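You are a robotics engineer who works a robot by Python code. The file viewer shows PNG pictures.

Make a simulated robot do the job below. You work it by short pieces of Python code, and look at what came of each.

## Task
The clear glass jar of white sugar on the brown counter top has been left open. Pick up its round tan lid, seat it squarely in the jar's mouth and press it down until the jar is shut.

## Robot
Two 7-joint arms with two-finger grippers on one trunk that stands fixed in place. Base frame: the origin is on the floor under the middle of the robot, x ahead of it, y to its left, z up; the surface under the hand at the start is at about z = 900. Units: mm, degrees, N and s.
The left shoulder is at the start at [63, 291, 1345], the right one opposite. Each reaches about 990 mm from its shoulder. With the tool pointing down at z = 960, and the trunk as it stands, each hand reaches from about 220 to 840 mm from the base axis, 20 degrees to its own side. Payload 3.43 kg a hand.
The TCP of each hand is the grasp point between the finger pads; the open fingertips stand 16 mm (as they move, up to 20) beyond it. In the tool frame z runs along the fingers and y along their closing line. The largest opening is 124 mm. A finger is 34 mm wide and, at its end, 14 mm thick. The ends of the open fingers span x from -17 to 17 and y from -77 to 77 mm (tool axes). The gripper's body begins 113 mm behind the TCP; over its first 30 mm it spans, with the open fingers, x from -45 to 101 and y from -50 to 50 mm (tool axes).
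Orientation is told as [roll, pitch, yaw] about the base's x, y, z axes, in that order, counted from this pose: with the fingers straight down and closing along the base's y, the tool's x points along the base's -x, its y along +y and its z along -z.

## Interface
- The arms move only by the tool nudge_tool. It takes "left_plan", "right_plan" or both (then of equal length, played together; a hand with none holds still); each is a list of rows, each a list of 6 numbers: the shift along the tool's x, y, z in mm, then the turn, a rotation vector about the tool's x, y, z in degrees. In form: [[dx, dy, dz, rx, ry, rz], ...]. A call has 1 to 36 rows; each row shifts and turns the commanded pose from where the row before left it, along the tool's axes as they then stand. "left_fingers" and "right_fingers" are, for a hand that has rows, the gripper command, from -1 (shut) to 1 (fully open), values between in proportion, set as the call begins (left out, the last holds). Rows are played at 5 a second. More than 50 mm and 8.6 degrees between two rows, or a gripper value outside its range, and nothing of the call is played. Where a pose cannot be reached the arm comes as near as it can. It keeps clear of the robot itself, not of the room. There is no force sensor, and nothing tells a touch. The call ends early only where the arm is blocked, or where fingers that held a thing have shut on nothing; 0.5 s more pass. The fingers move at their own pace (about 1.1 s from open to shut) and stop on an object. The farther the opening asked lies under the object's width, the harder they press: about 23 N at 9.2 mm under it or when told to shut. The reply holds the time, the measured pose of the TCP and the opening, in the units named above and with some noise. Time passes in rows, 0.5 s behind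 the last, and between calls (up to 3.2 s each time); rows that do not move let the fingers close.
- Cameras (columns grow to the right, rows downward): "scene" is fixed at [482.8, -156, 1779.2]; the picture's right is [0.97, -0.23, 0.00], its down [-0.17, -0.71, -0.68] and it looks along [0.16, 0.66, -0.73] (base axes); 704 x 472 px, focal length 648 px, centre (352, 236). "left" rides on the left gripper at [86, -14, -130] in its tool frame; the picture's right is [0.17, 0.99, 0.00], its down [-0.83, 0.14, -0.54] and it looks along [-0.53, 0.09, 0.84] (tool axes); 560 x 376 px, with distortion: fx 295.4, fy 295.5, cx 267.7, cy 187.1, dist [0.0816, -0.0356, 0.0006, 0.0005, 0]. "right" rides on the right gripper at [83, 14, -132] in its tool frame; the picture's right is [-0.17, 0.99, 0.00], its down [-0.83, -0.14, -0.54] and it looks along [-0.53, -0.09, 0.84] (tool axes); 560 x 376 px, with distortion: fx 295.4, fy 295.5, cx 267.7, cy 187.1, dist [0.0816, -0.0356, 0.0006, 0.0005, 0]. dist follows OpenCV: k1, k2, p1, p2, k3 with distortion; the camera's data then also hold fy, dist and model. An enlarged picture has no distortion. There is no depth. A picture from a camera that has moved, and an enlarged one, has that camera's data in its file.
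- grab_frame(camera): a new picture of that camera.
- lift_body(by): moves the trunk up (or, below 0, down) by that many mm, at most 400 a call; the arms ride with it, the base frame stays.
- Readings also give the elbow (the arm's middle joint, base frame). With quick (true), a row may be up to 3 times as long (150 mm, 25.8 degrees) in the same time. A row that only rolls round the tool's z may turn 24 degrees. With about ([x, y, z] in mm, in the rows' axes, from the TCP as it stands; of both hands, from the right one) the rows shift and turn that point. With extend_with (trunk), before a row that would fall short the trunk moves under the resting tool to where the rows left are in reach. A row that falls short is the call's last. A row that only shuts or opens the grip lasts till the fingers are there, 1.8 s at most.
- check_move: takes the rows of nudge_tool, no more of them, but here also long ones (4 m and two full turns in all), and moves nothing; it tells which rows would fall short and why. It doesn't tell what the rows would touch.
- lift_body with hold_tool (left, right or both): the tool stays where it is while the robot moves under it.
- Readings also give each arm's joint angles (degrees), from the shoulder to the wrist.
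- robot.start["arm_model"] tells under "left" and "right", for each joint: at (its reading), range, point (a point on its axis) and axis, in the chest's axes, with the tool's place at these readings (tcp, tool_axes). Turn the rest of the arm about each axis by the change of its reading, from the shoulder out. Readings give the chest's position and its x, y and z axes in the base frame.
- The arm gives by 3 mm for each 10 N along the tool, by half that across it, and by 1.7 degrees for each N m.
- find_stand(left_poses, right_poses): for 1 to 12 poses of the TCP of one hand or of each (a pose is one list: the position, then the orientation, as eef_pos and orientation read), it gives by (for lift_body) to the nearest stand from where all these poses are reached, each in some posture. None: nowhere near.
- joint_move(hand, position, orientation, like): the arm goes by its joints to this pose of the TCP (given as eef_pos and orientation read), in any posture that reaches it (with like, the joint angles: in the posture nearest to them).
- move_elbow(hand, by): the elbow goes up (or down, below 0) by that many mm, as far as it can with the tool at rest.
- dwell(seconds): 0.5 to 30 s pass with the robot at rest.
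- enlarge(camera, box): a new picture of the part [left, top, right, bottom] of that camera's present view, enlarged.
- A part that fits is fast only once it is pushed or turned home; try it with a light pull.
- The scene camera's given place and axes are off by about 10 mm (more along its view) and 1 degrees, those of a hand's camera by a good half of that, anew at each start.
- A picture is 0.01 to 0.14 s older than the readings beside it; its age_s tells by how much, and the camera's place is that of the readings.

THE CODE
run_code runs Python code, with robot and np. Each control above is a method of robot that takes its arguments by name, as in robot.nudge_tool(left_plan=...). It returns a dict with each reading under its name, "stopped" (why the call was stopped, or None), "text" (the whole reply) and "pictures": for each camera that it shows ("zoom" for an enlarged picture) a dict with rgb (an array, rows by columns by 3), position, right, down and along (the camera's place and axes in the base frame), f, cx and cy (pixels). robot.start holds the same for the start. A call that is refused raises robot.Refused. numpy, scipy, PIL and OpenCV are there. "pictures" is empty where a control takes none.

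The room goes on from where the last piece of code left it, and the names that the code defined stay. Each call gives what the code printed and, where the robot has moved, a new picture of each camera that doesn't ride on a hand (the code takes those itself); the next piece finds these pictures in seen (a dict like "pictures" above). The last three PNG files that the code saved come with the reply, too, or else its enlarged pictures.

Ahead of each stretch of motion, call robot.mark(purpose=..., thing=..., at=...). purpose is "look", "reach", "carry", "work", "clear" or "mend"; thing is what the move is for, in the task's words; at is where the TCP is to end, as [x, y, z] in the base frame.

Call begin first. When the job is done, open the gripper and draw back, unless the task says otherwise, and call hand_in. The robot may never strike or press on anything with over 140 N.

Request:
begin()

```text
The code runs in /workdir/runs/start0.
time: 0.0
left_eef_pos: [455.2, 544.5, 1175.8]
left_orientation: [0.0, 0.0, 0.0]
left_grip_width: 124.0
left_joint angles: [0.9, 124.7, 19.0, 106.3, -73.4, 28.4, 123.0]
left_elbow: [176.0, 599.6, 1541.9]
right_eef_pos: [432.1, 27.6, 1280.6]
right_orientation: [0.0, 0.0, 0.1]
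right_grip_width: 123.9
right_joint angles: [158.3, -1.3, -100.4, 94.1, -74.3, 44.3, -172.5]
right_elbow: [336.4, -251.7, 1615.4]
trunk travel left (down, up): [-497.0, 94.0]
chest position: [46.2, 0.6, 1352.8]
chest axes: [[0.9204, -0.0002, -0.391], [0.0002, 1.0, 0.0], [0.391, -0.0001, 0.9204]]
at 0 s; pictures: scene
```

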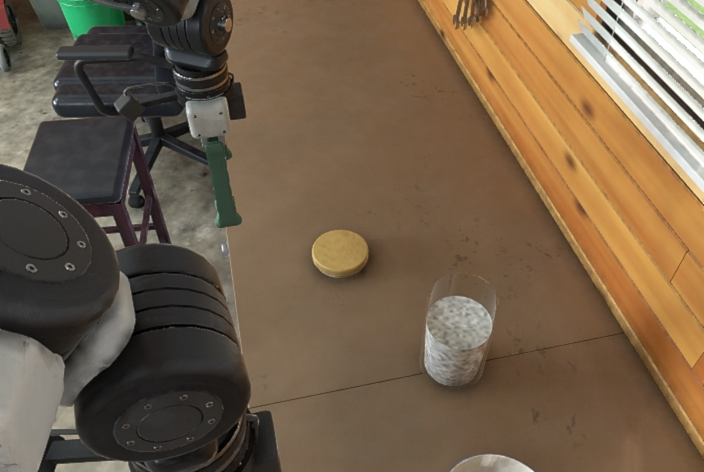

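```python
import numpy as np, cv2
from PIL import Image
print(robot.start.keys())
print(robot.start['arm_model'])
P={}
for c in ['scene','left','right']:
    r=robot.grab_frame(camera=c)
    p=r['pictures'][c]; P[c]=p
    print(c,{k:v for k,v in p.items() if k!='rgb'})
    if c!='scene': Image.fromarray(p['rgb']).resize((1120,752),Image.LANCZOS).save(c+'.png')
r=robot.enlarge(camera='scene',box=[290,210,530,410])
z=r['pictures']['zoom']; print({k:v for k,v in z.items() if k!='rgb'}, z['rgb'].shape)
Image.fromarray(z['rgb']).save('z.png')
```

```text
dict_keys(['stopped', 'text', 'time', 'left_eef_pos', 'left_orientation', 'left_grip_width', 'left_joint angles', 'left_elbow', 'right_eef_pos', 'right_orientation', 'right_grip_width', 'right_joint angles', 'right_elbow', 'trunk travel left (down, up)', 'chest position', 'chest axes', 'pictures', 'arm_model'])
{'left': {'at': [0.88, 124.67, 18.96, 106.26, -73.35, 28.38, 122.99], 'range': [[-66.0, 170.0], [-23.0, 147.0], [-147.0, 147.0], [2.0, 144.0], [-84.0, 84.0], [-115.0, 115.0], [-172.0, 172.0]], 'point': [[20.0, 216.0, 0.0], [20.0, 291.0, 0.0], [19.0, 385.9, 65.7], [46.9, 601.5, 227.9], [304.2, 513.1, 278.6], [351.0, 545.1, 221.7], [372.5, 545.1, 171.1]], 'axis': [[0.0, -1.0, 0.0], [0.9999, 0.0, 0.0153], [0.0087, -0.8224, -0.5688], [0.3368, 0.538, -0.7727], [-0.2552, -0.7378, -0.6249], [-0.7718, 0.5447, -0.3279], [-0.3911, -0.0001, 0.9204]], 'slides': [False, False, False, False, False, False, False], 'tcp': [446.8, 545.1, -3.8], 'tool_axes': [[-0.9204, 0.0002, -0.3911], [0.0002, 1.0, 0.0002], [0.3911, 0.0001, -0.9204]]}, 'right': {'at': [158.35, -1.3, -100.37, 94.14, -74.32, 44.31, -172.46], 'range': [[-66.0, 170.0], [-23.0, 147.0], [-147.0, 147.0], [2.0, 144.0], [-84.0, 84.0], [-115.0, 115.0], [-172.0, 172.0]], 'point':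 [[20.0, -216.1, 0.0], [20.0, -291.0, 0.0], [62.6, -288.4, 107.3], [167.0, -250.7, 354.8], [215.5, 21.5, 342.0], [289.1, 28.9, 310.9], [310.7, 28.9, 260.3]], 'axis': [[0.0, -1.0, 0.0], [0.9294, 0.0, -0.369], [0.3689, 0.0227, 0.9292], [-0.9158, 0.1799, 0.3592], [0.3794, 0.0936, 0.9205], [-0.1205, 0.9914, -0.0512], [0.3915, 0.0001, -0.9202]], 'slides': [False, False, False, False, False, False, False], 'tcp': [385.1, 28.9, 85.4], 'tool_axes': [[-0.9202, 0.0004, -0.3915], [0.0003, 1.0, 0.0002], [0.3915, 0.0001, -0.9202]]}}
scene {'position': array([ 482.8, -156. , 1779.2]), 'right': array([ 0.9721, -0.2347,  0.    ]), 'down': array([-0.1712, -0.7092, -0.6839]), 'along': array([ 0.1605,  0.6648, -0.7295]), 'f': 648.4, 'cx': 352.0, 'cy': 236.0, 'age_s': 0.044}
left {'position': array([ 368.7,  529.9, 1305.8]), 'right': array([-1.646e-01,  9.863e-01,  1.000e-04]), 'down': array([0.831 , 0.1385, 0.5389]), 'along': array([ 0.5315,  0.0887, -0.8424]), 'f': 295.4, 'cx': 267.7, 'cy': 187.1, 'fy': 295.5, 'dist': array([ 0.0816, -0.0356,  0.0006,  0.0005,  0.    ]), 'model': 'radial', 'age_s': 0.055}
right {'position': array([ 349.7,   42.1, 1415.2]), 'right': array([ 1.658e-01,  9.862e-01, -6.000e-04]), 'down': array([ 0.8301, -0.1391,  0.54  ]), 'along': array([ 0.5325, -0.09  , -0.8416]), 'f': 295.4, 'cx': 267.7, 'cy': 187.1, 'fy': 295.5, 'dist': array([ 0.0816, -0.0356,  0.0006,  0.0005,  0.    ]), 'model': 'radial', 'age_s': 0.03}
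{'position': array([ 482.8, -156. , 1779.2]), 'right': array([ 0.9721, -0.2347,  0.    ]), 'down': array([-0.1712, -0.7092, -0.6839]), 'along': array([ 0.1605,  0.6648, -0.7295]), 'f': 1530.2, 'cx': 215.1, 'cy': 61.4, 'age_s': 0.044} (472, 704, 3)
at 0 s; pictures: left.png, right.png, z.png
```

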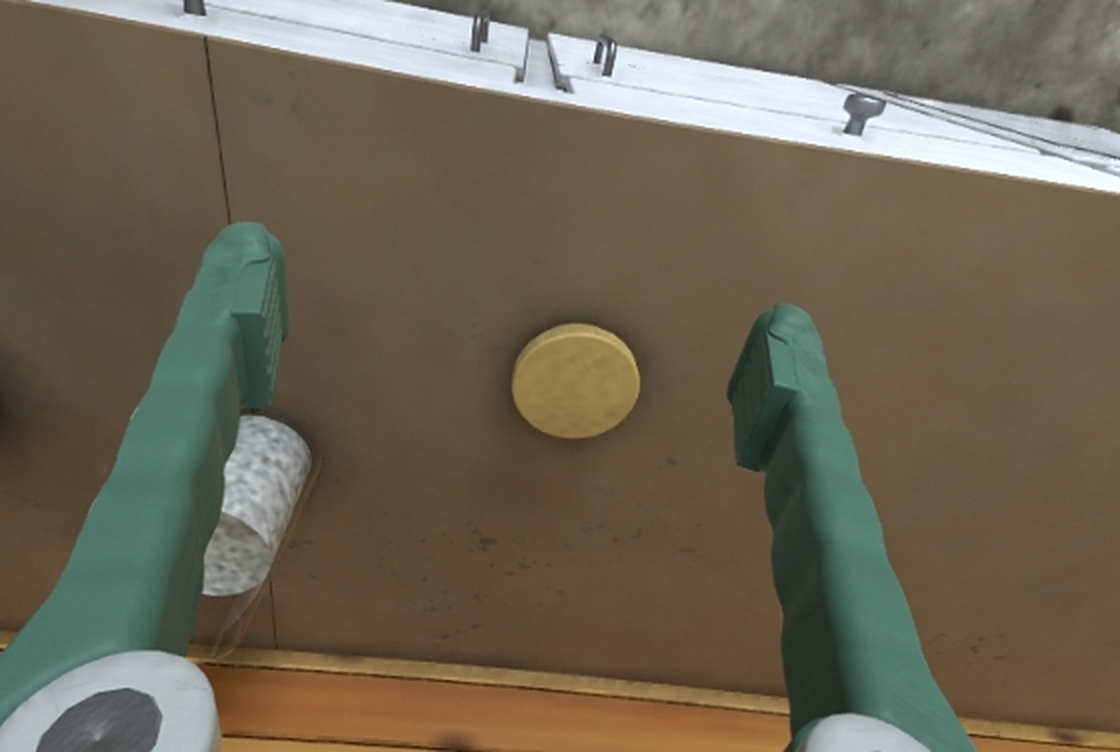

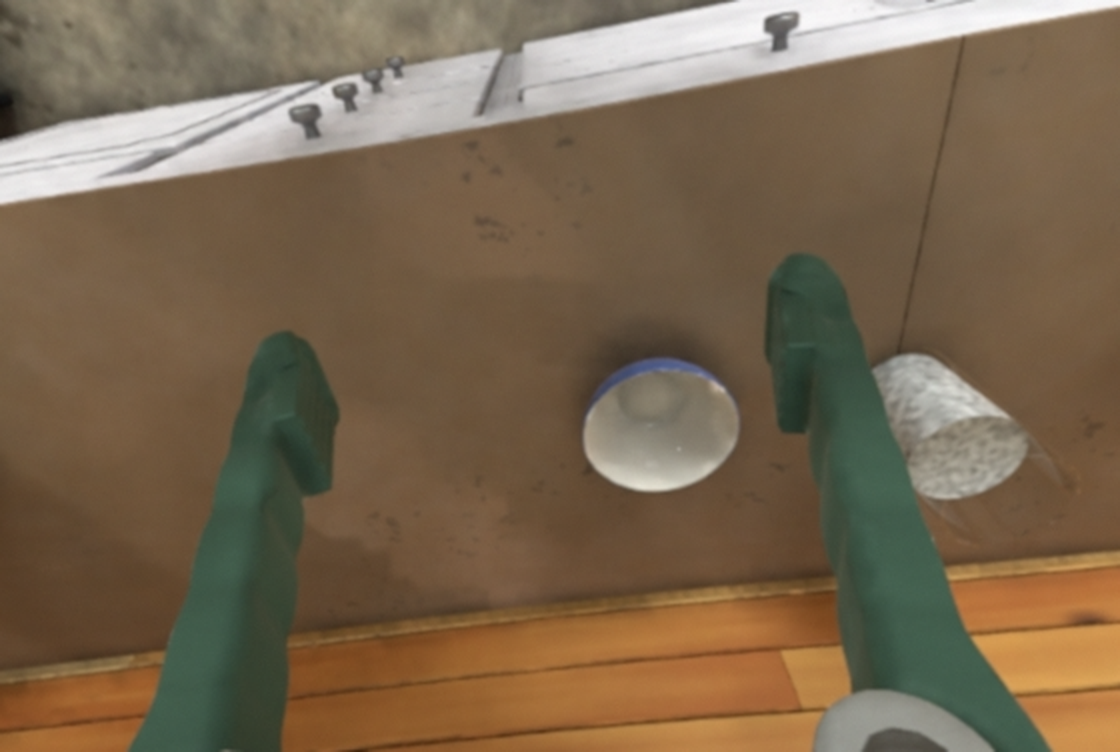

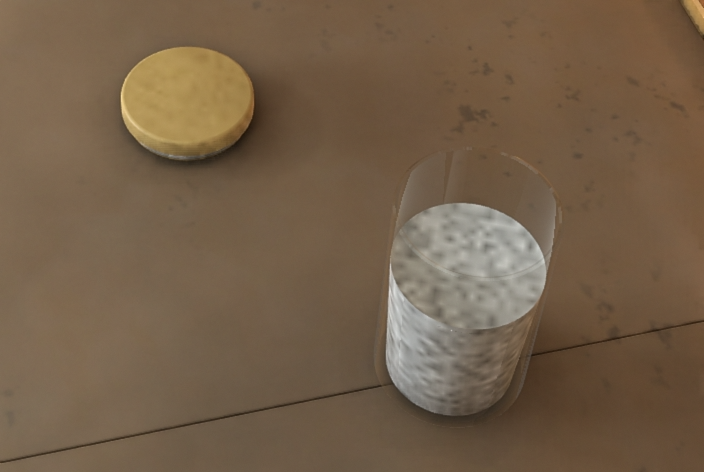

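```python
Z={}
def zoom(name,cam,box):
    r=robot.enlarge(camera=cam,box=box); z=r['pictures']['zoom']; Z[name]=z
    Image.fromarray(z['rgb']).save(name+'.png'); print(name,{k:v for k,v in z.items() if k!='rgb'}, z['rgb'].shape); return z
zoom('s_lid','scene',[282,214,400,293]);
zoom('s_jar','scene',[365,266,551,391]);
zoom('l_lid','left',[230,152,346,230]);
```

```text
s_lid {'position': array([ 482.8, -156. , 1779.2]), 'right': array([ 0.9721, -0.2347,  0.    ]), 'down': array([-0.1712, -0.7092, -0.6839]), 'along': array([ 0.1605,  0.6648, -0.7295]), 'f': 3868.4, 'cx': 417.6, 'cy': 131.6, 'age_s': 0.044} (472, 704, 3)
s_jar {'position': array([ 482.8, -156. , 1779.2]), 'right': array([ 0.9721, -0.2347,  0.    ]), 'down': array([-0.1712, -0.7092, -0.6839]), 'along': array([ 0.1605,  0.6648, -0.7295]), 'f': 2448.4, 'cx': -48.3, 'cy': -113.3, 'age_s': 0.044} (472, 704, 3)
l_lid {'position': array([ 368.7,  529.9, 1305.8]), 'right': array([-1.646e-01,  9.863e-01,  1.000e-04]), 'down': array([0.831 , 0.1385, 0.5389]), 'along': array([ 0.5315,  0.0887, -0.8424]), 'f': 1424.9, 'cx': 183.1, 'cy': 169.0, 'age_s': 0.055} (375, 560, 3)
at 0 s; pictures: s_lid.png, s_jar.png, l_lid.png
```

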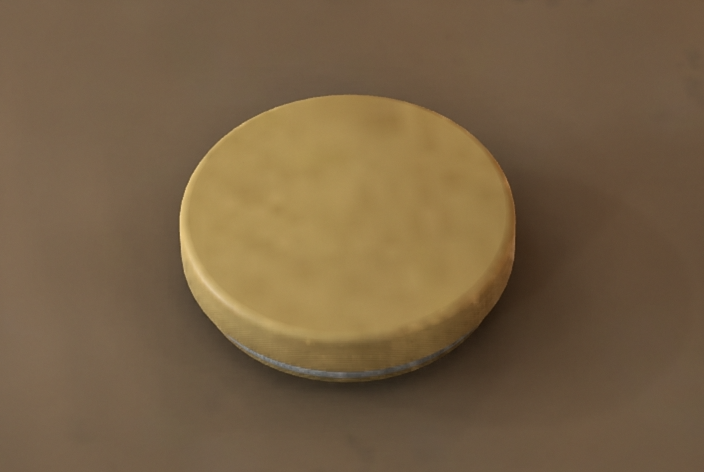

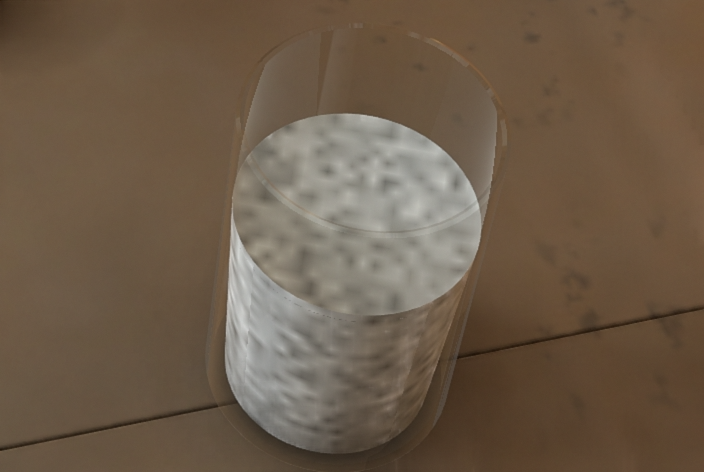

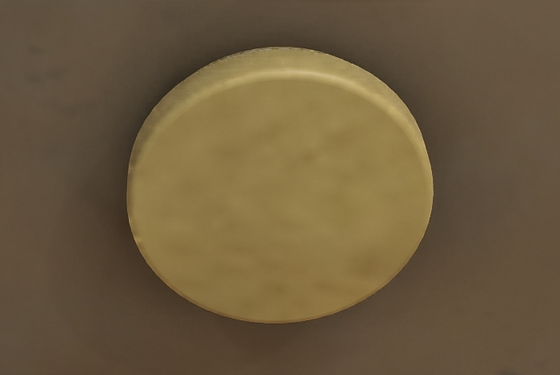

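```python
def ray(p,u,v):
    if 'dist' in p and p['dist'] is not None:
        K=np.array([[p['f'],0,p['cx']],[0,p.get('fy',p['f']),p['cy']],[0,0,1]])
        x,y=cv2.undistortPoints(np.array([[[u,v]]],float),K,np.array(p['dist']))[0,0]
    else: x=(u-p['cx'])/p['f']; y=(v-p['cy'])/p['f']
    d=p['along']+x*p['right']+y*p['down']; return np.array(p['position']),d/np.linalg.norm(d)
def atz(p,u,v,z):
    o,d=ray(p,u,v); return o+d*(z-o[2])/d[2]
def tri(obs):
    A=np.zeros((3,3));b=np.zeros(3);R=[]
    for p,u,v in obs:
        o,d=ray(p,u,v);M=np.eye(3)-np.outer(d,d);A+=M;b+=M@o;R.append((o,M))
    X=np.linalg.solve(A,b);return X,[np.linalg.norm(M@(X-o)) for o,M in R]
def proj(p,X):
    X=np.atleast_2d(X)-p['position']; z=X@p['along']; x=X@p['right']/z; y=X@p['down']/z
    if 'dist' in p and p['dist'] is not None:
        k1,k2,p1,p2,k3=p['dist']; r2=x*x+y*y; s=1+k1*r2+k2*r2**2+k3*r2**3
        x,y=x*s+2*p1*x*y+p2*(r2+2*x*x), y*s+p1*(r2+2*y*y)+2*p2*x*y
    return np.c_[p['f']*x+p['cx'],p.get('fy',p['f'])*y+p['cy']]
X,e=tri([(Z['s_lid'],347,215),(Z['l_lid'],280,200)]);print(X,e)
for z in [910,920,930,940]:
    a=atz(Z['s_lid'],180,225,z);b=atz(Z['s_lid'],516,225,z);c=atz(Z['l_lid'],127,190,z);d=atz(Z['l_lid'],433,190,z)
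    print(z,np.linalg.norm(a-b),np.linalg.norm(c-d))
zoom('r_jar','right',[410,165,560,280]);
zoom('l_jar','left',[30,195,230,340]);
```

```text
[641.79243888 612.39731242 896.49557605] [np.float64(7.44273597593446), np.float64(7.442735975934345)]
910 101.20342065703358 101.85671789136637
920 100.03909230156843 99.28327883397962
930 98.87476394610317 96.70983977659297
940 97.71043559063807 94.1364007192062
r_jar {'position': array([ 349.7,   42.1, 1415.2]), 'right': array([ 1.658e-01,  9.862e-01, -6.000e-04]), 'down': array([ 0.8301, -0.1391,  0.54  ]), 'along': array([ 0.5325, -0.09  , -0.8416]), 'f': 986.0, 'cx': -376.1, 'cy': 72.5, 'age_s': 0.03} (375, 560, 3)
l_jar {'position': array([ 368.7,  529.9, 1305.8]), 'right': array([-1.646e-01,  9.863e-01,  1.000e-04]), 'down': array([0.831 , 0.1385, 0.5389]), 'along': array([ 0.5315,  0.0887, -0.8424]), 'f': 779.5, 'cx': 631.6, 'cy': -19.8, 'age_s': 0.055} (375, 560, 3)
at 0 s; pictures: r_jar.png, l_jar.png
```

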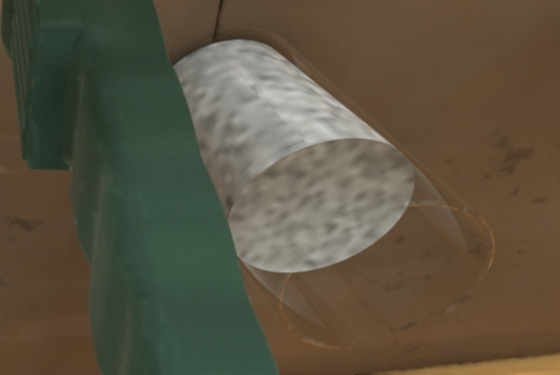

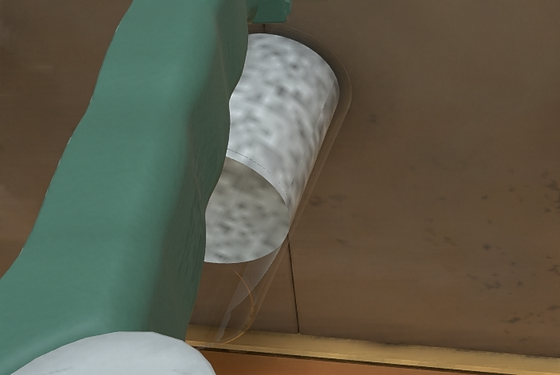

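```python
print('sugar top',tri([(Z['s_jar'],357,214),(Z['r_jar'],322,205)]))
print('rim',tri([(Z['s_jar'],373,128),(Z['r_jar'],385,274)]))
for z in [900,910]:
    print('base',atz(Z['s_jar'],332,365,z))
for z in [1040,1060,1080,1100]:
    a=atz(Z['s_jar'],240,120,z);b=atz(Z['s_jar'],508,135,z);print(z,(a+b)/2,np.linalg.norm(a-b))
print('seam/edge',tri([(P['left'],103,18),(P['right'],481,18.5),(P['scene'],247,407)]))
print('seam/edge',tri([(P['left'],103,18),(P['right'],481,18.5)]))
print(atz(Z['l_lid'],280,200,925),atz(Z['s_lid'],347,215,925))
```

```text
sugar top (array([770.61721095, 362.49732851, 988.0016853 ]), [np.float64(5.611489624361899), np.float64(5.611489624361859)])
rim (array([ 769.91358411,  362.33829543, 1043.13850042]), [np.float64(5.173060596132912), np.float64(5.173060596132954)])
base [766.03426281 342.93718229 900.        ]
base [762.81276301 337.26228258 910.        ]
1040 [ 771.51192265  358.54486378 1040.        ] 100.96625359290873
1060 [ 763.70045288  344.62319539 1060.        ] 98.2344826623647
1080 [ 755.88898311  330.701527   1080.        ] 95.50271173182074
1100 [ 748.07751334  316.7798586  1100.        ] 92.7709408012766
seam/edge (array([435.12078842, 344.58672795, 897.15927224]), [np.float64(8.960857908990242), np.float64(2.749348735860838), np.float64(6.898313197883812)])
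seam/edge (array([431.24650662, 344.62099777, 900.24120235]), [np.float64(5.4634280293345086), np.float64(5.463428029334586)])
[615.50979227 602.69172311 925.        ] [642.41384451 594.38578982 925.        ]
at 0 s; pictures: none, as the robot has not moved
```

```python
import time
from scipy.spatial.transform import Rotation as Rot
def mosaic(cam,s=3,box=None):
    W,H=(704,472) if cam=='scene' else (560,376)
    if box is None: box=[0,0,W,H]
    w,h=W/s,H/s
    nx=max(1,int(np.ceil((box[2]-box[0]-w)/(w*0.88)))+1); ny=max(1,int(np.ceil((box[3]-box[1]-h)/(h*0.88)))+1)
    tiles=[]
    for y in np.linspace(box[1],max(box[1],box[3]-h),ny):
        for x in np.linspace(box[0],max(box[0],box[2]-w),nx):
            tiles.append(robot.enlarge(camera=cam,box=[int(x),int(y),int(x+w),int(y+h)])['pictures']['zoom'])
    f=tiles[0]['f']
    x0=min(-t['cx']/t['f'] for t in tiles);x1=max((t['rgb'].shape[1]-t['cx'])/t['f'] for t in tiles)
    y0=min(-t['cy']/t['f'] for t in tiles);y1=max((t['rgb'].shape[0]-t['cy'])/t['f'] for t in tiles)
    OW,OH=int((x1-x0)*f),int((y1-y0)*f);cx,cy=-x0*f,-y0*f
    acc=np.zeros((OH,OW,3),np.float32);wt=np.zeros((OH,OW),np.float32)
    for t in tiles:
        k=f/t['f'];M=np.array([[k,0,cx-k*t['cx']],[0,k,cy-k*t['cy']]])
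        hh,ww=t['rgb'].shape[:2]
        m=np.minimum.outer(np.minimum(np.arange(hh),np.arange(hh)[::-1]),np.minimum(np.arange(ww),np.arange(ww)[::-1])).astype(np.float32)
        m=cv2.warpAffine(m,M,(OW,OH));acc+=cv2.warpAffine(t['rgb'].astype(np.float32),M,(OW,OH),flags=cv2.INTER_CUBIC,borderMode=cv2.BORDER_REPLICATE)*m[...,None];wt+=m
    out={k:tiles[0][k] for k in ['position','right','down','along']}
    out.update(f=f,cx=cx,cy=cy,rgb=np.clip(acc/np.maximum(wt,1e-6)[...,None],0,255).astype(np.uint8),cam=cam)
    out['poses']=np.array([t['position'] for t in tiles])
    return out
t=time.time()
M={}
for c in ['left','right','scene']:
    M[c+'0']=mosaic(c,3);print(c,M[c+'0']['rgb'].shape,M[c+'0']['f'],M[c+'0']['poses'].std(0),time.time()-t)
    Image.fromarray(M[c+'0']['rgb']).save(c+'0.png')
print(robot.check_move(left_plan=[[-163,60,170,0,0,0],[0,0,80,0,0,0],[0,0,-170,0,0,0],[-150,-245,0,0,0,0],[0,0,60,0,0,0]])['text'])
```

```text
left (1129, 1663, 3) 907.5 [1.13686838e-13 1.13686838e-13 2.27373675e-13] 12.885934114456177
right (1129, 1663, 3) 907.5 [1.13686838e-13 7.10542736e-15 4.54747351e-13] 28.191335916519165
scene (1418, 2116, 3) 1949.3 [1.13686838e-13 0.00000000e+00 4.54747351e-13] 46.181172609329224
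left hand would fall short: row 4, 5 (row 4: joint 2, 5 at its end (1 is at the shoulder); short by 176.0 mm and 0.0 degrees; another posture of the arm reaches the last pose; with extend_with the robot looks for a place from which the rows are in reach)
at 0 s; pictures: scene, left0.png, right0.png
```

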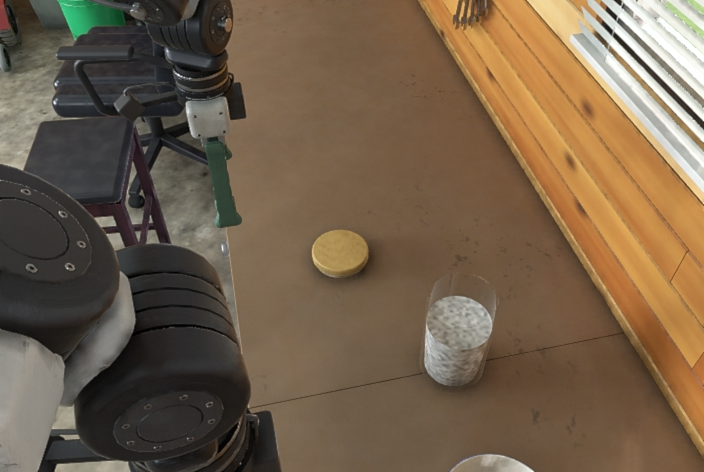

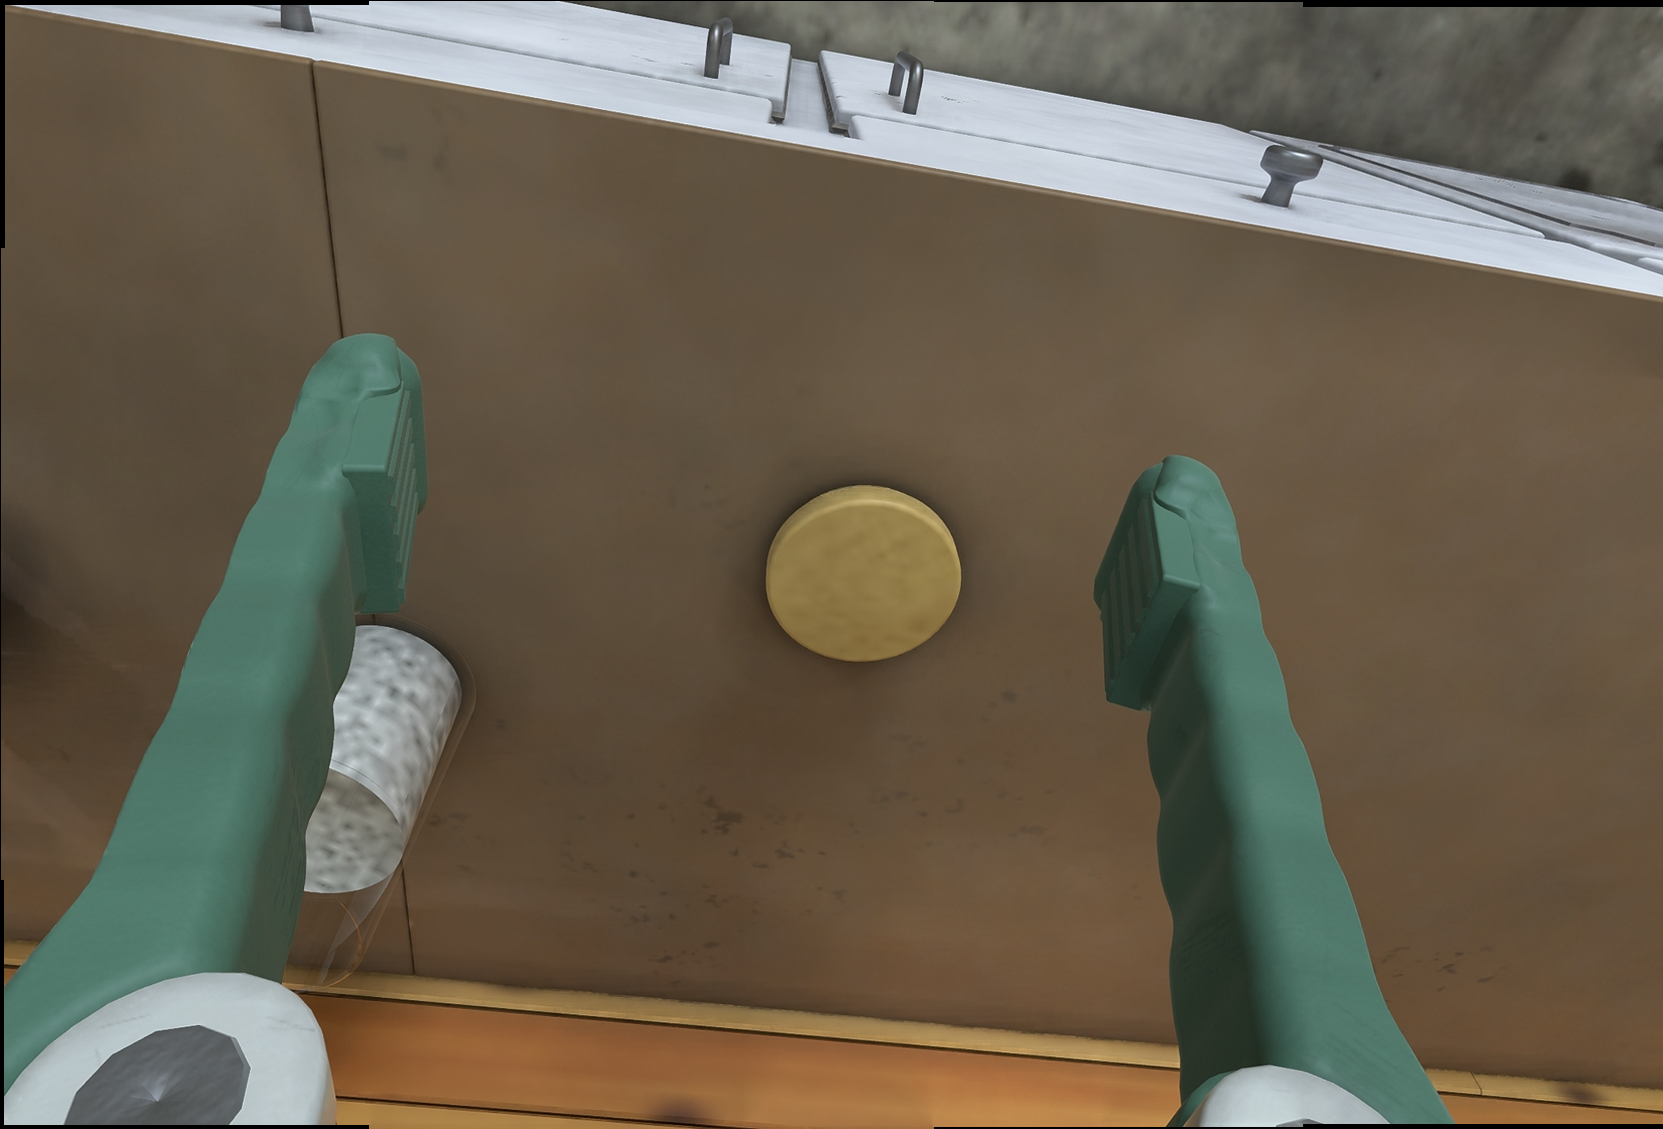

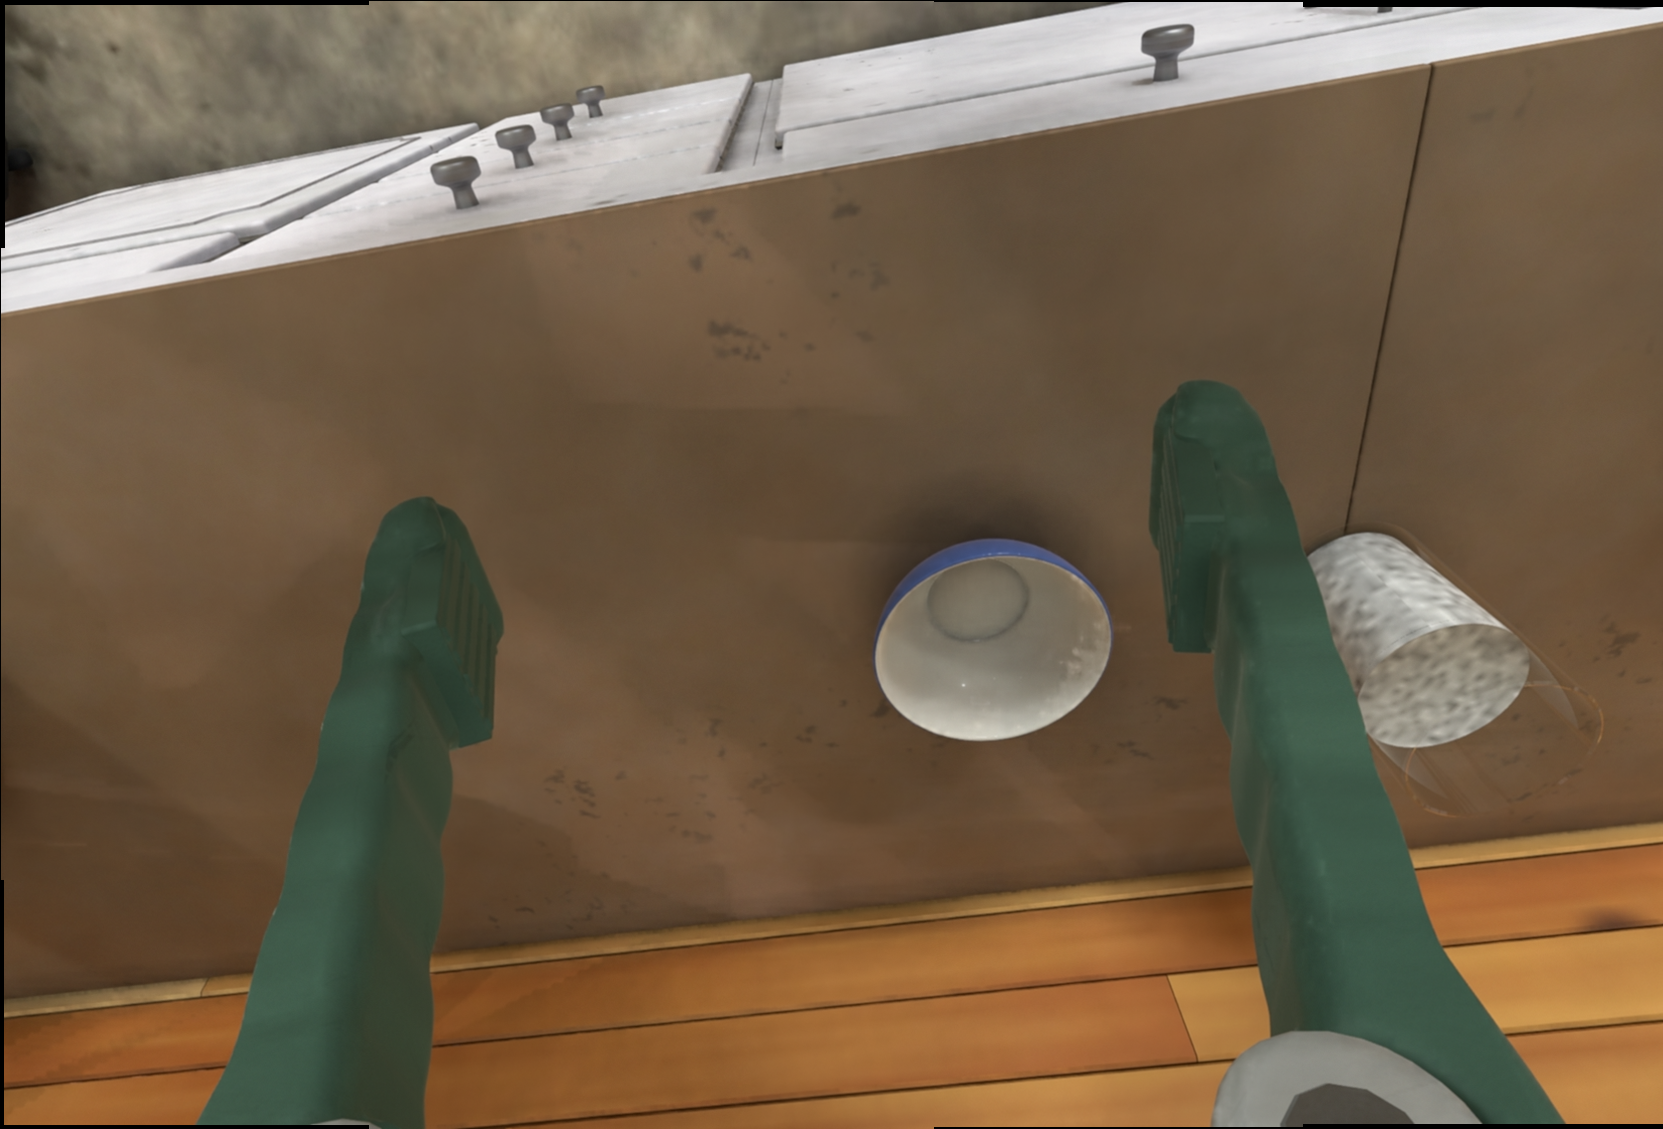

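```python
from scipy.optimize import least_squares
am=robot.start['arm_model']['left']
CH=np.array(robot.start['chest position']);CA=np.array(robot.start['chest axes'])
def fk(q,CH=CH,CA=CA):
    R=np.eye(3);t=np.zeros(3);pts=[]
    for i in range(7):
        a=np.array(am['axis'][i]);p=np.array(am['point'][i])
        pts.append(R@p+t)
        Ri=Rot.from_rotvec(a/np.linalg.norm(a)*np.radians(q[i]-am['at'][i])).as_matrix()
        t=R@(p-Ri@p)+t;R=R@Ri
    pos=R@np.array(am['tcp'])+t;A=R@np.array(am['tool_axes']).T
    return CH+CA.T@pos,CA.T@A,[CH+CA.T@p for p in pts]
R0=np.diag([-1.,1,-1])
def Rof(o): return Rot.from_euler('xyz',o,degrees=True).as_matrix()@R0
print(fk(am['at'])[:2])
lo,hi=np.array(am['range']).T
def ik(pos,o,q0,CH=CH,CA=CA,w=1e-3):
    Rt=Rof(o)
    def f(q):
        p,A,_=fk(q,CH,CA);return np.r_[p-pos,np.degrees(Rot.from_matrix(A@Rt.T).as_rotvec())*3,w*(q-q0)]
    s=least_squares(f,np.clip(q0,lo+.01,hi-.01),bounds=(lo,hi),max_nfev=60);return s.x,np.linalg.norm(s.fun[:6])
rng=np.random.default_rng(0)
np.set_printoptions(precision=2,suppress=True,linewidth=160)
for pos in [(620,603,925),(768,360,1100),(768,360,1050)]:
    print(pos);S=[]
    for k in range(25):
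        q,e=ik(np.array(pos),[0,0,0],rng.uniform(lo,hi) if k else np.array(am['at']))
        if e<0.5:S.append((fk(q)[2][3][2],q,k))
    for z,q,k in sorted(S,key=lambda s:s[0]):print(k,q.round(0),fk(q)[2][3].round(0))
print(robot.find_stand(left_poses=[[620,603,925,0,0,0],[768,360,1110,0,0,0],[768,360,1040,0,0,0]])['text'])
```

```text
(array([ 456.05794,  545.61102, 1174.60368]), array([[-1.00005622e+00,  4.62280000e-04,  9.20600000e-05],
       [ 4.23190000e-04,  9.99999940e-01,  1.13820000e-04],
       [-9.20400000e-05,  1.05880000e-04, -1.00005626e+00]]))
(620, 603, 925)
18 [  63.   21.   18.   64.   10. -108.  -37.] [ 316.  436. 1090.]
9 [  70.   25.   -3.   50.   65. -111.  -80.] [ 341.  453. 1129.]
23 [  76.   24.   41.   39.  -82. -110.   38.] [ 354.  467. 1158.]
22 [  76.   24.   41.   39.  -82. -110.   39.] [ 354.  467. 1159.]
10 [  77.   24.   -6.   36.   84. -109. -100.] [ 370.  444. 1165.]
11 [ 99.  45. -77.  36. -84.  -8.  80.] [ 353.  540. 1282.]
12 [ 112.   45. -114.   47.  -71.   16.   94.] [ 355.  545. 1325.]
21 [ 115.   14.  122.   50.   66.   21. -158.] [ 432.  410. 1339.]
3 [ 118.   15.  128.   53.   59.   26. -163.] [ 431.  413. 1354.]
19 [ 119.   44. -134.   53.  -59.   27.  105.] [ 360.  541. 1355.]
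0 [-51. 144.  11.  62. -27.  39. 131.] [ 377.  511. 1404.]
13 [-50. 145.  10.  63. -25.  39. 132.] [ 378.  509. 1406.]
4 [-50. 146.   7.  63. -21.  40. 135.] [ 381.  504. 1409.]
(768, 360, 1100)
(768, 360, 1050)
23 [  87.    5.    3.   45.   -3. -109.   -3.] [ 424.  327. 1208.]
17 [  87.    5.    4.   45.   -6. -109.   -1.] [ 424.  327. 1208.]
13 [  88.    5.   -1.   45.    9. -109.  -13.] [ 424.  326. 1209.]
6 [  88.    5.   -4.   43.   18. -109.  -20.] [ 426.  325. 1213.]
5 [  91.    5.  -10.   38.   36. -108.  -35.] [ 432.  319. 1229.]
9 [108.   0.   4.   2.  56. -85. -57.] [ 451.  294. 1346.]
by: None
at 0 s; pictures: scene
```

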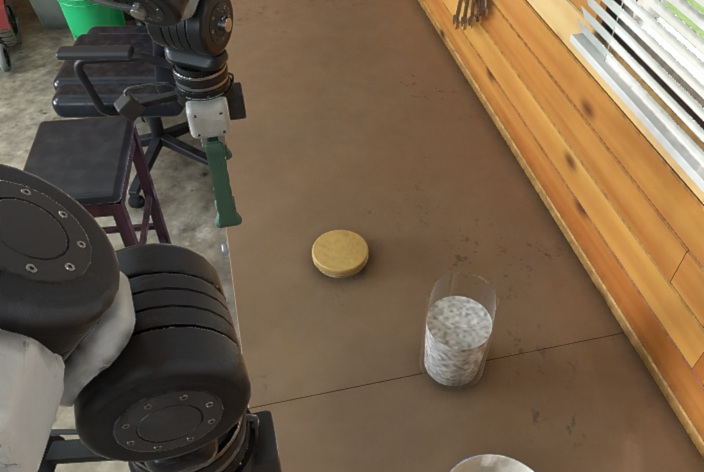

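```python
def rows_from(poses):
    out=[]
    for (p0,A0),(p1,A1) in zip(poses[:-1],poses[1:]):
        out.append([*map(float,A0.T@(np.array(p1,float)-p0)),*map(float,np.degrees(Rot.from_matrix(A0.T@A1).as_rotvec()))])
    return out
ps=np.array(robot.start['left_eef_pos']);As=Rof(robot.start['left_orientation'])
def ikm(pos,o,q0):
    Rt=Rof(o);mid=(lo+hi)/2;half=(hi-lo)/2
    def f(q):
        p,A,_=fk(q);m=np.minimum(q-lo,hi-q)
        return np.r_[p-pos,np.degrees(Rot.from_matrix(A@Rt.T).as_rotvec())*3,0.5*np.exp(-m/12)]
    s=least_squares(f,np.clip(q0,lo+.01,hi-.01),bounds=(lo,hi),max_nfev=150);return s.x,np.linalg.norm(s.fun[:6])
for pitch in [-20,-30,-40]:
    for yaw in [0,-20,20]:
        o=[0,pitch,yaw];A=Rof(o)
        W=[(600,603,990),(620,603,925),(640,570,1080),(768,360,1110),(768,360,1040)]
        t=robot.check_move(left_plan=rows_from([(ps,As)]+[(np.array(w,float),A) for w in W]))['text']
        q,e=ikm(np.array(W[1]),o,np.array(am['at']));q2,e2=ikm(np.array(W[3]),o,q)
        print(o,q.round(0),round(e,1),q2.round(0),round(e2,1),t[:200])
```

```text
[0, -20, 0] [-45. 125.  24.  82. -26.   8. 121.] 0.0 [-59. 147.  88.  62. -77.  -5. 119.] 2.0 left hand would fall short: row 4, 5 (row 4: joint 2 at its end (1 is at the shoulder); short by 9.0 mm and 0.0 degrees; another posture of the arm reaches the last pose; with extend_with the robot lo
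[0, -20, -20] [-46. 125.  22.  77. -21.  19. 102.] 0.0 [-52. 147.  71.  62. -66.  12. 102.] 0.0 every row is in reach
[0, -20, 20] [-47. 126.  29.  84. -34.   1. 142.] 0.0 [-60. 147.  90.  66. -79. -12. 141.] 13.2 left hand would fall short: row 4, 5 (row 4: joint 2, 5 at its end (1 is at the shoulder); short by 34.0 mm and 0.0 degrees; another posture of the arm reaches the last pose; with extend_with the robo
[0, -30, 0] [-42. 121.  19.  89. -14.  -2. 120.] 0.0 [-51. 141.  70.  79. -60.  -6. 131.] 0.0 every row is in reach
[0, -30, -20] [-43. 121.  16.  82.  -7.  14. 103.] 0.0 [-50. 138.  66.  77. -51.   6. 110.] 0.0 every row is in reach
[0, -30, 20] [-45. 123.  25.  92. -25. -13. 142.] 0.0 [-55. 147.  77.  75. -72. -15. 151.] 0.0 every row is in reach
[0, -40, 0] [-42. 117.  14.  93.  -0. -10. 116.] 0.0 [-49. 136.  64.  91. -49. -16. 135.] 0.0 every row is in reach
[0, -40, -20] [-44. 118.  10.  84.  10.  10. 103.] 0.0 [-46. 133.  57.  88. -36.  -0. 113.] 0.0 every row is in reach
[0, -40, 20] [-45. 121.  20.  98. -13. -26. 139.] 0.0 [-55. 144.  74.  86. -67. -27. 157.] 0.0 every row is in reach
at 0 s; pictures: scene
```

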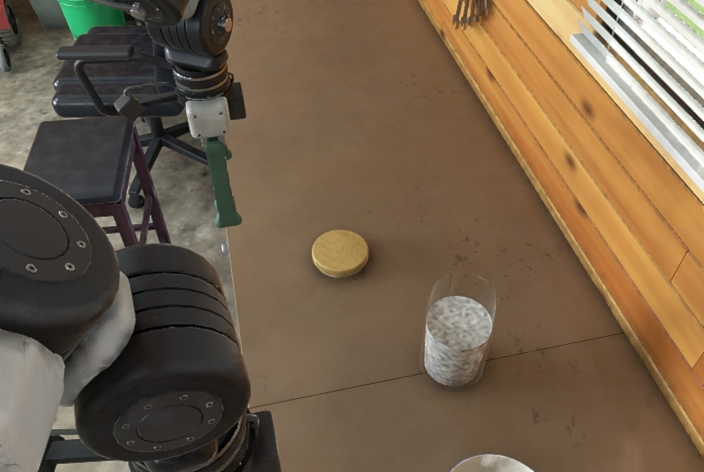

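```python
zoom('s_fing','scene',[170,160,288,239]);
zoom('l_f1','left',[60,100,230,214]);
zoom('l_f2','left',[310,140,480,254]);
for n in ['l_f1','l_f2']:
    Image.fromarray(np.clip(Z[n]['rgb']*1.7,0,255).astype(np.uint8)).resize((1120,750),Image.LANCZOS).save(n+'.png')
```

```text
s_fing {'position': array([ 482.8, -156. , 1779.2]), 'right': array([ 0.97, -0.23,  0.  ]), 'down': array([-0.17, -0.71, -0.68]), 'along': array([ 0.16,  0.66, -0.73]), 'f': 3868.4, 'cx': 1085.8, 'cy': 453.8, 'age_s': 0.044} (472, 704, 3)
l_f1 {'position': array([ 368.7,  529.9, 1305.8]), 'right': array([-0.16,  0.99,  0.  ]), 'down': array([0.83, 0.14, 0.54]), 'along': array([ 0.53,  0.09, -0.84]), 'f': 979.0, 'cx': 676.2, 'cy': 286.3, 'age_s': 0.055} (375, 560, 3)
l_f2 {'position': array([ 368.7,  529.9, 1305.8]), 'right': array([-0.16,  0.99,  0.  ]), 'down': array([0.83, 0.14, 0.54]), 'along': array([ 0.53,  0.09, -0.84]), 'f': 978.3, 'cx': -130.2, 'cy': 155.3, 'age_s': 0.055} (375, 560, 3)
at 0 s; pictures: s_fing.png, l_f1.png, l_f2.png
```

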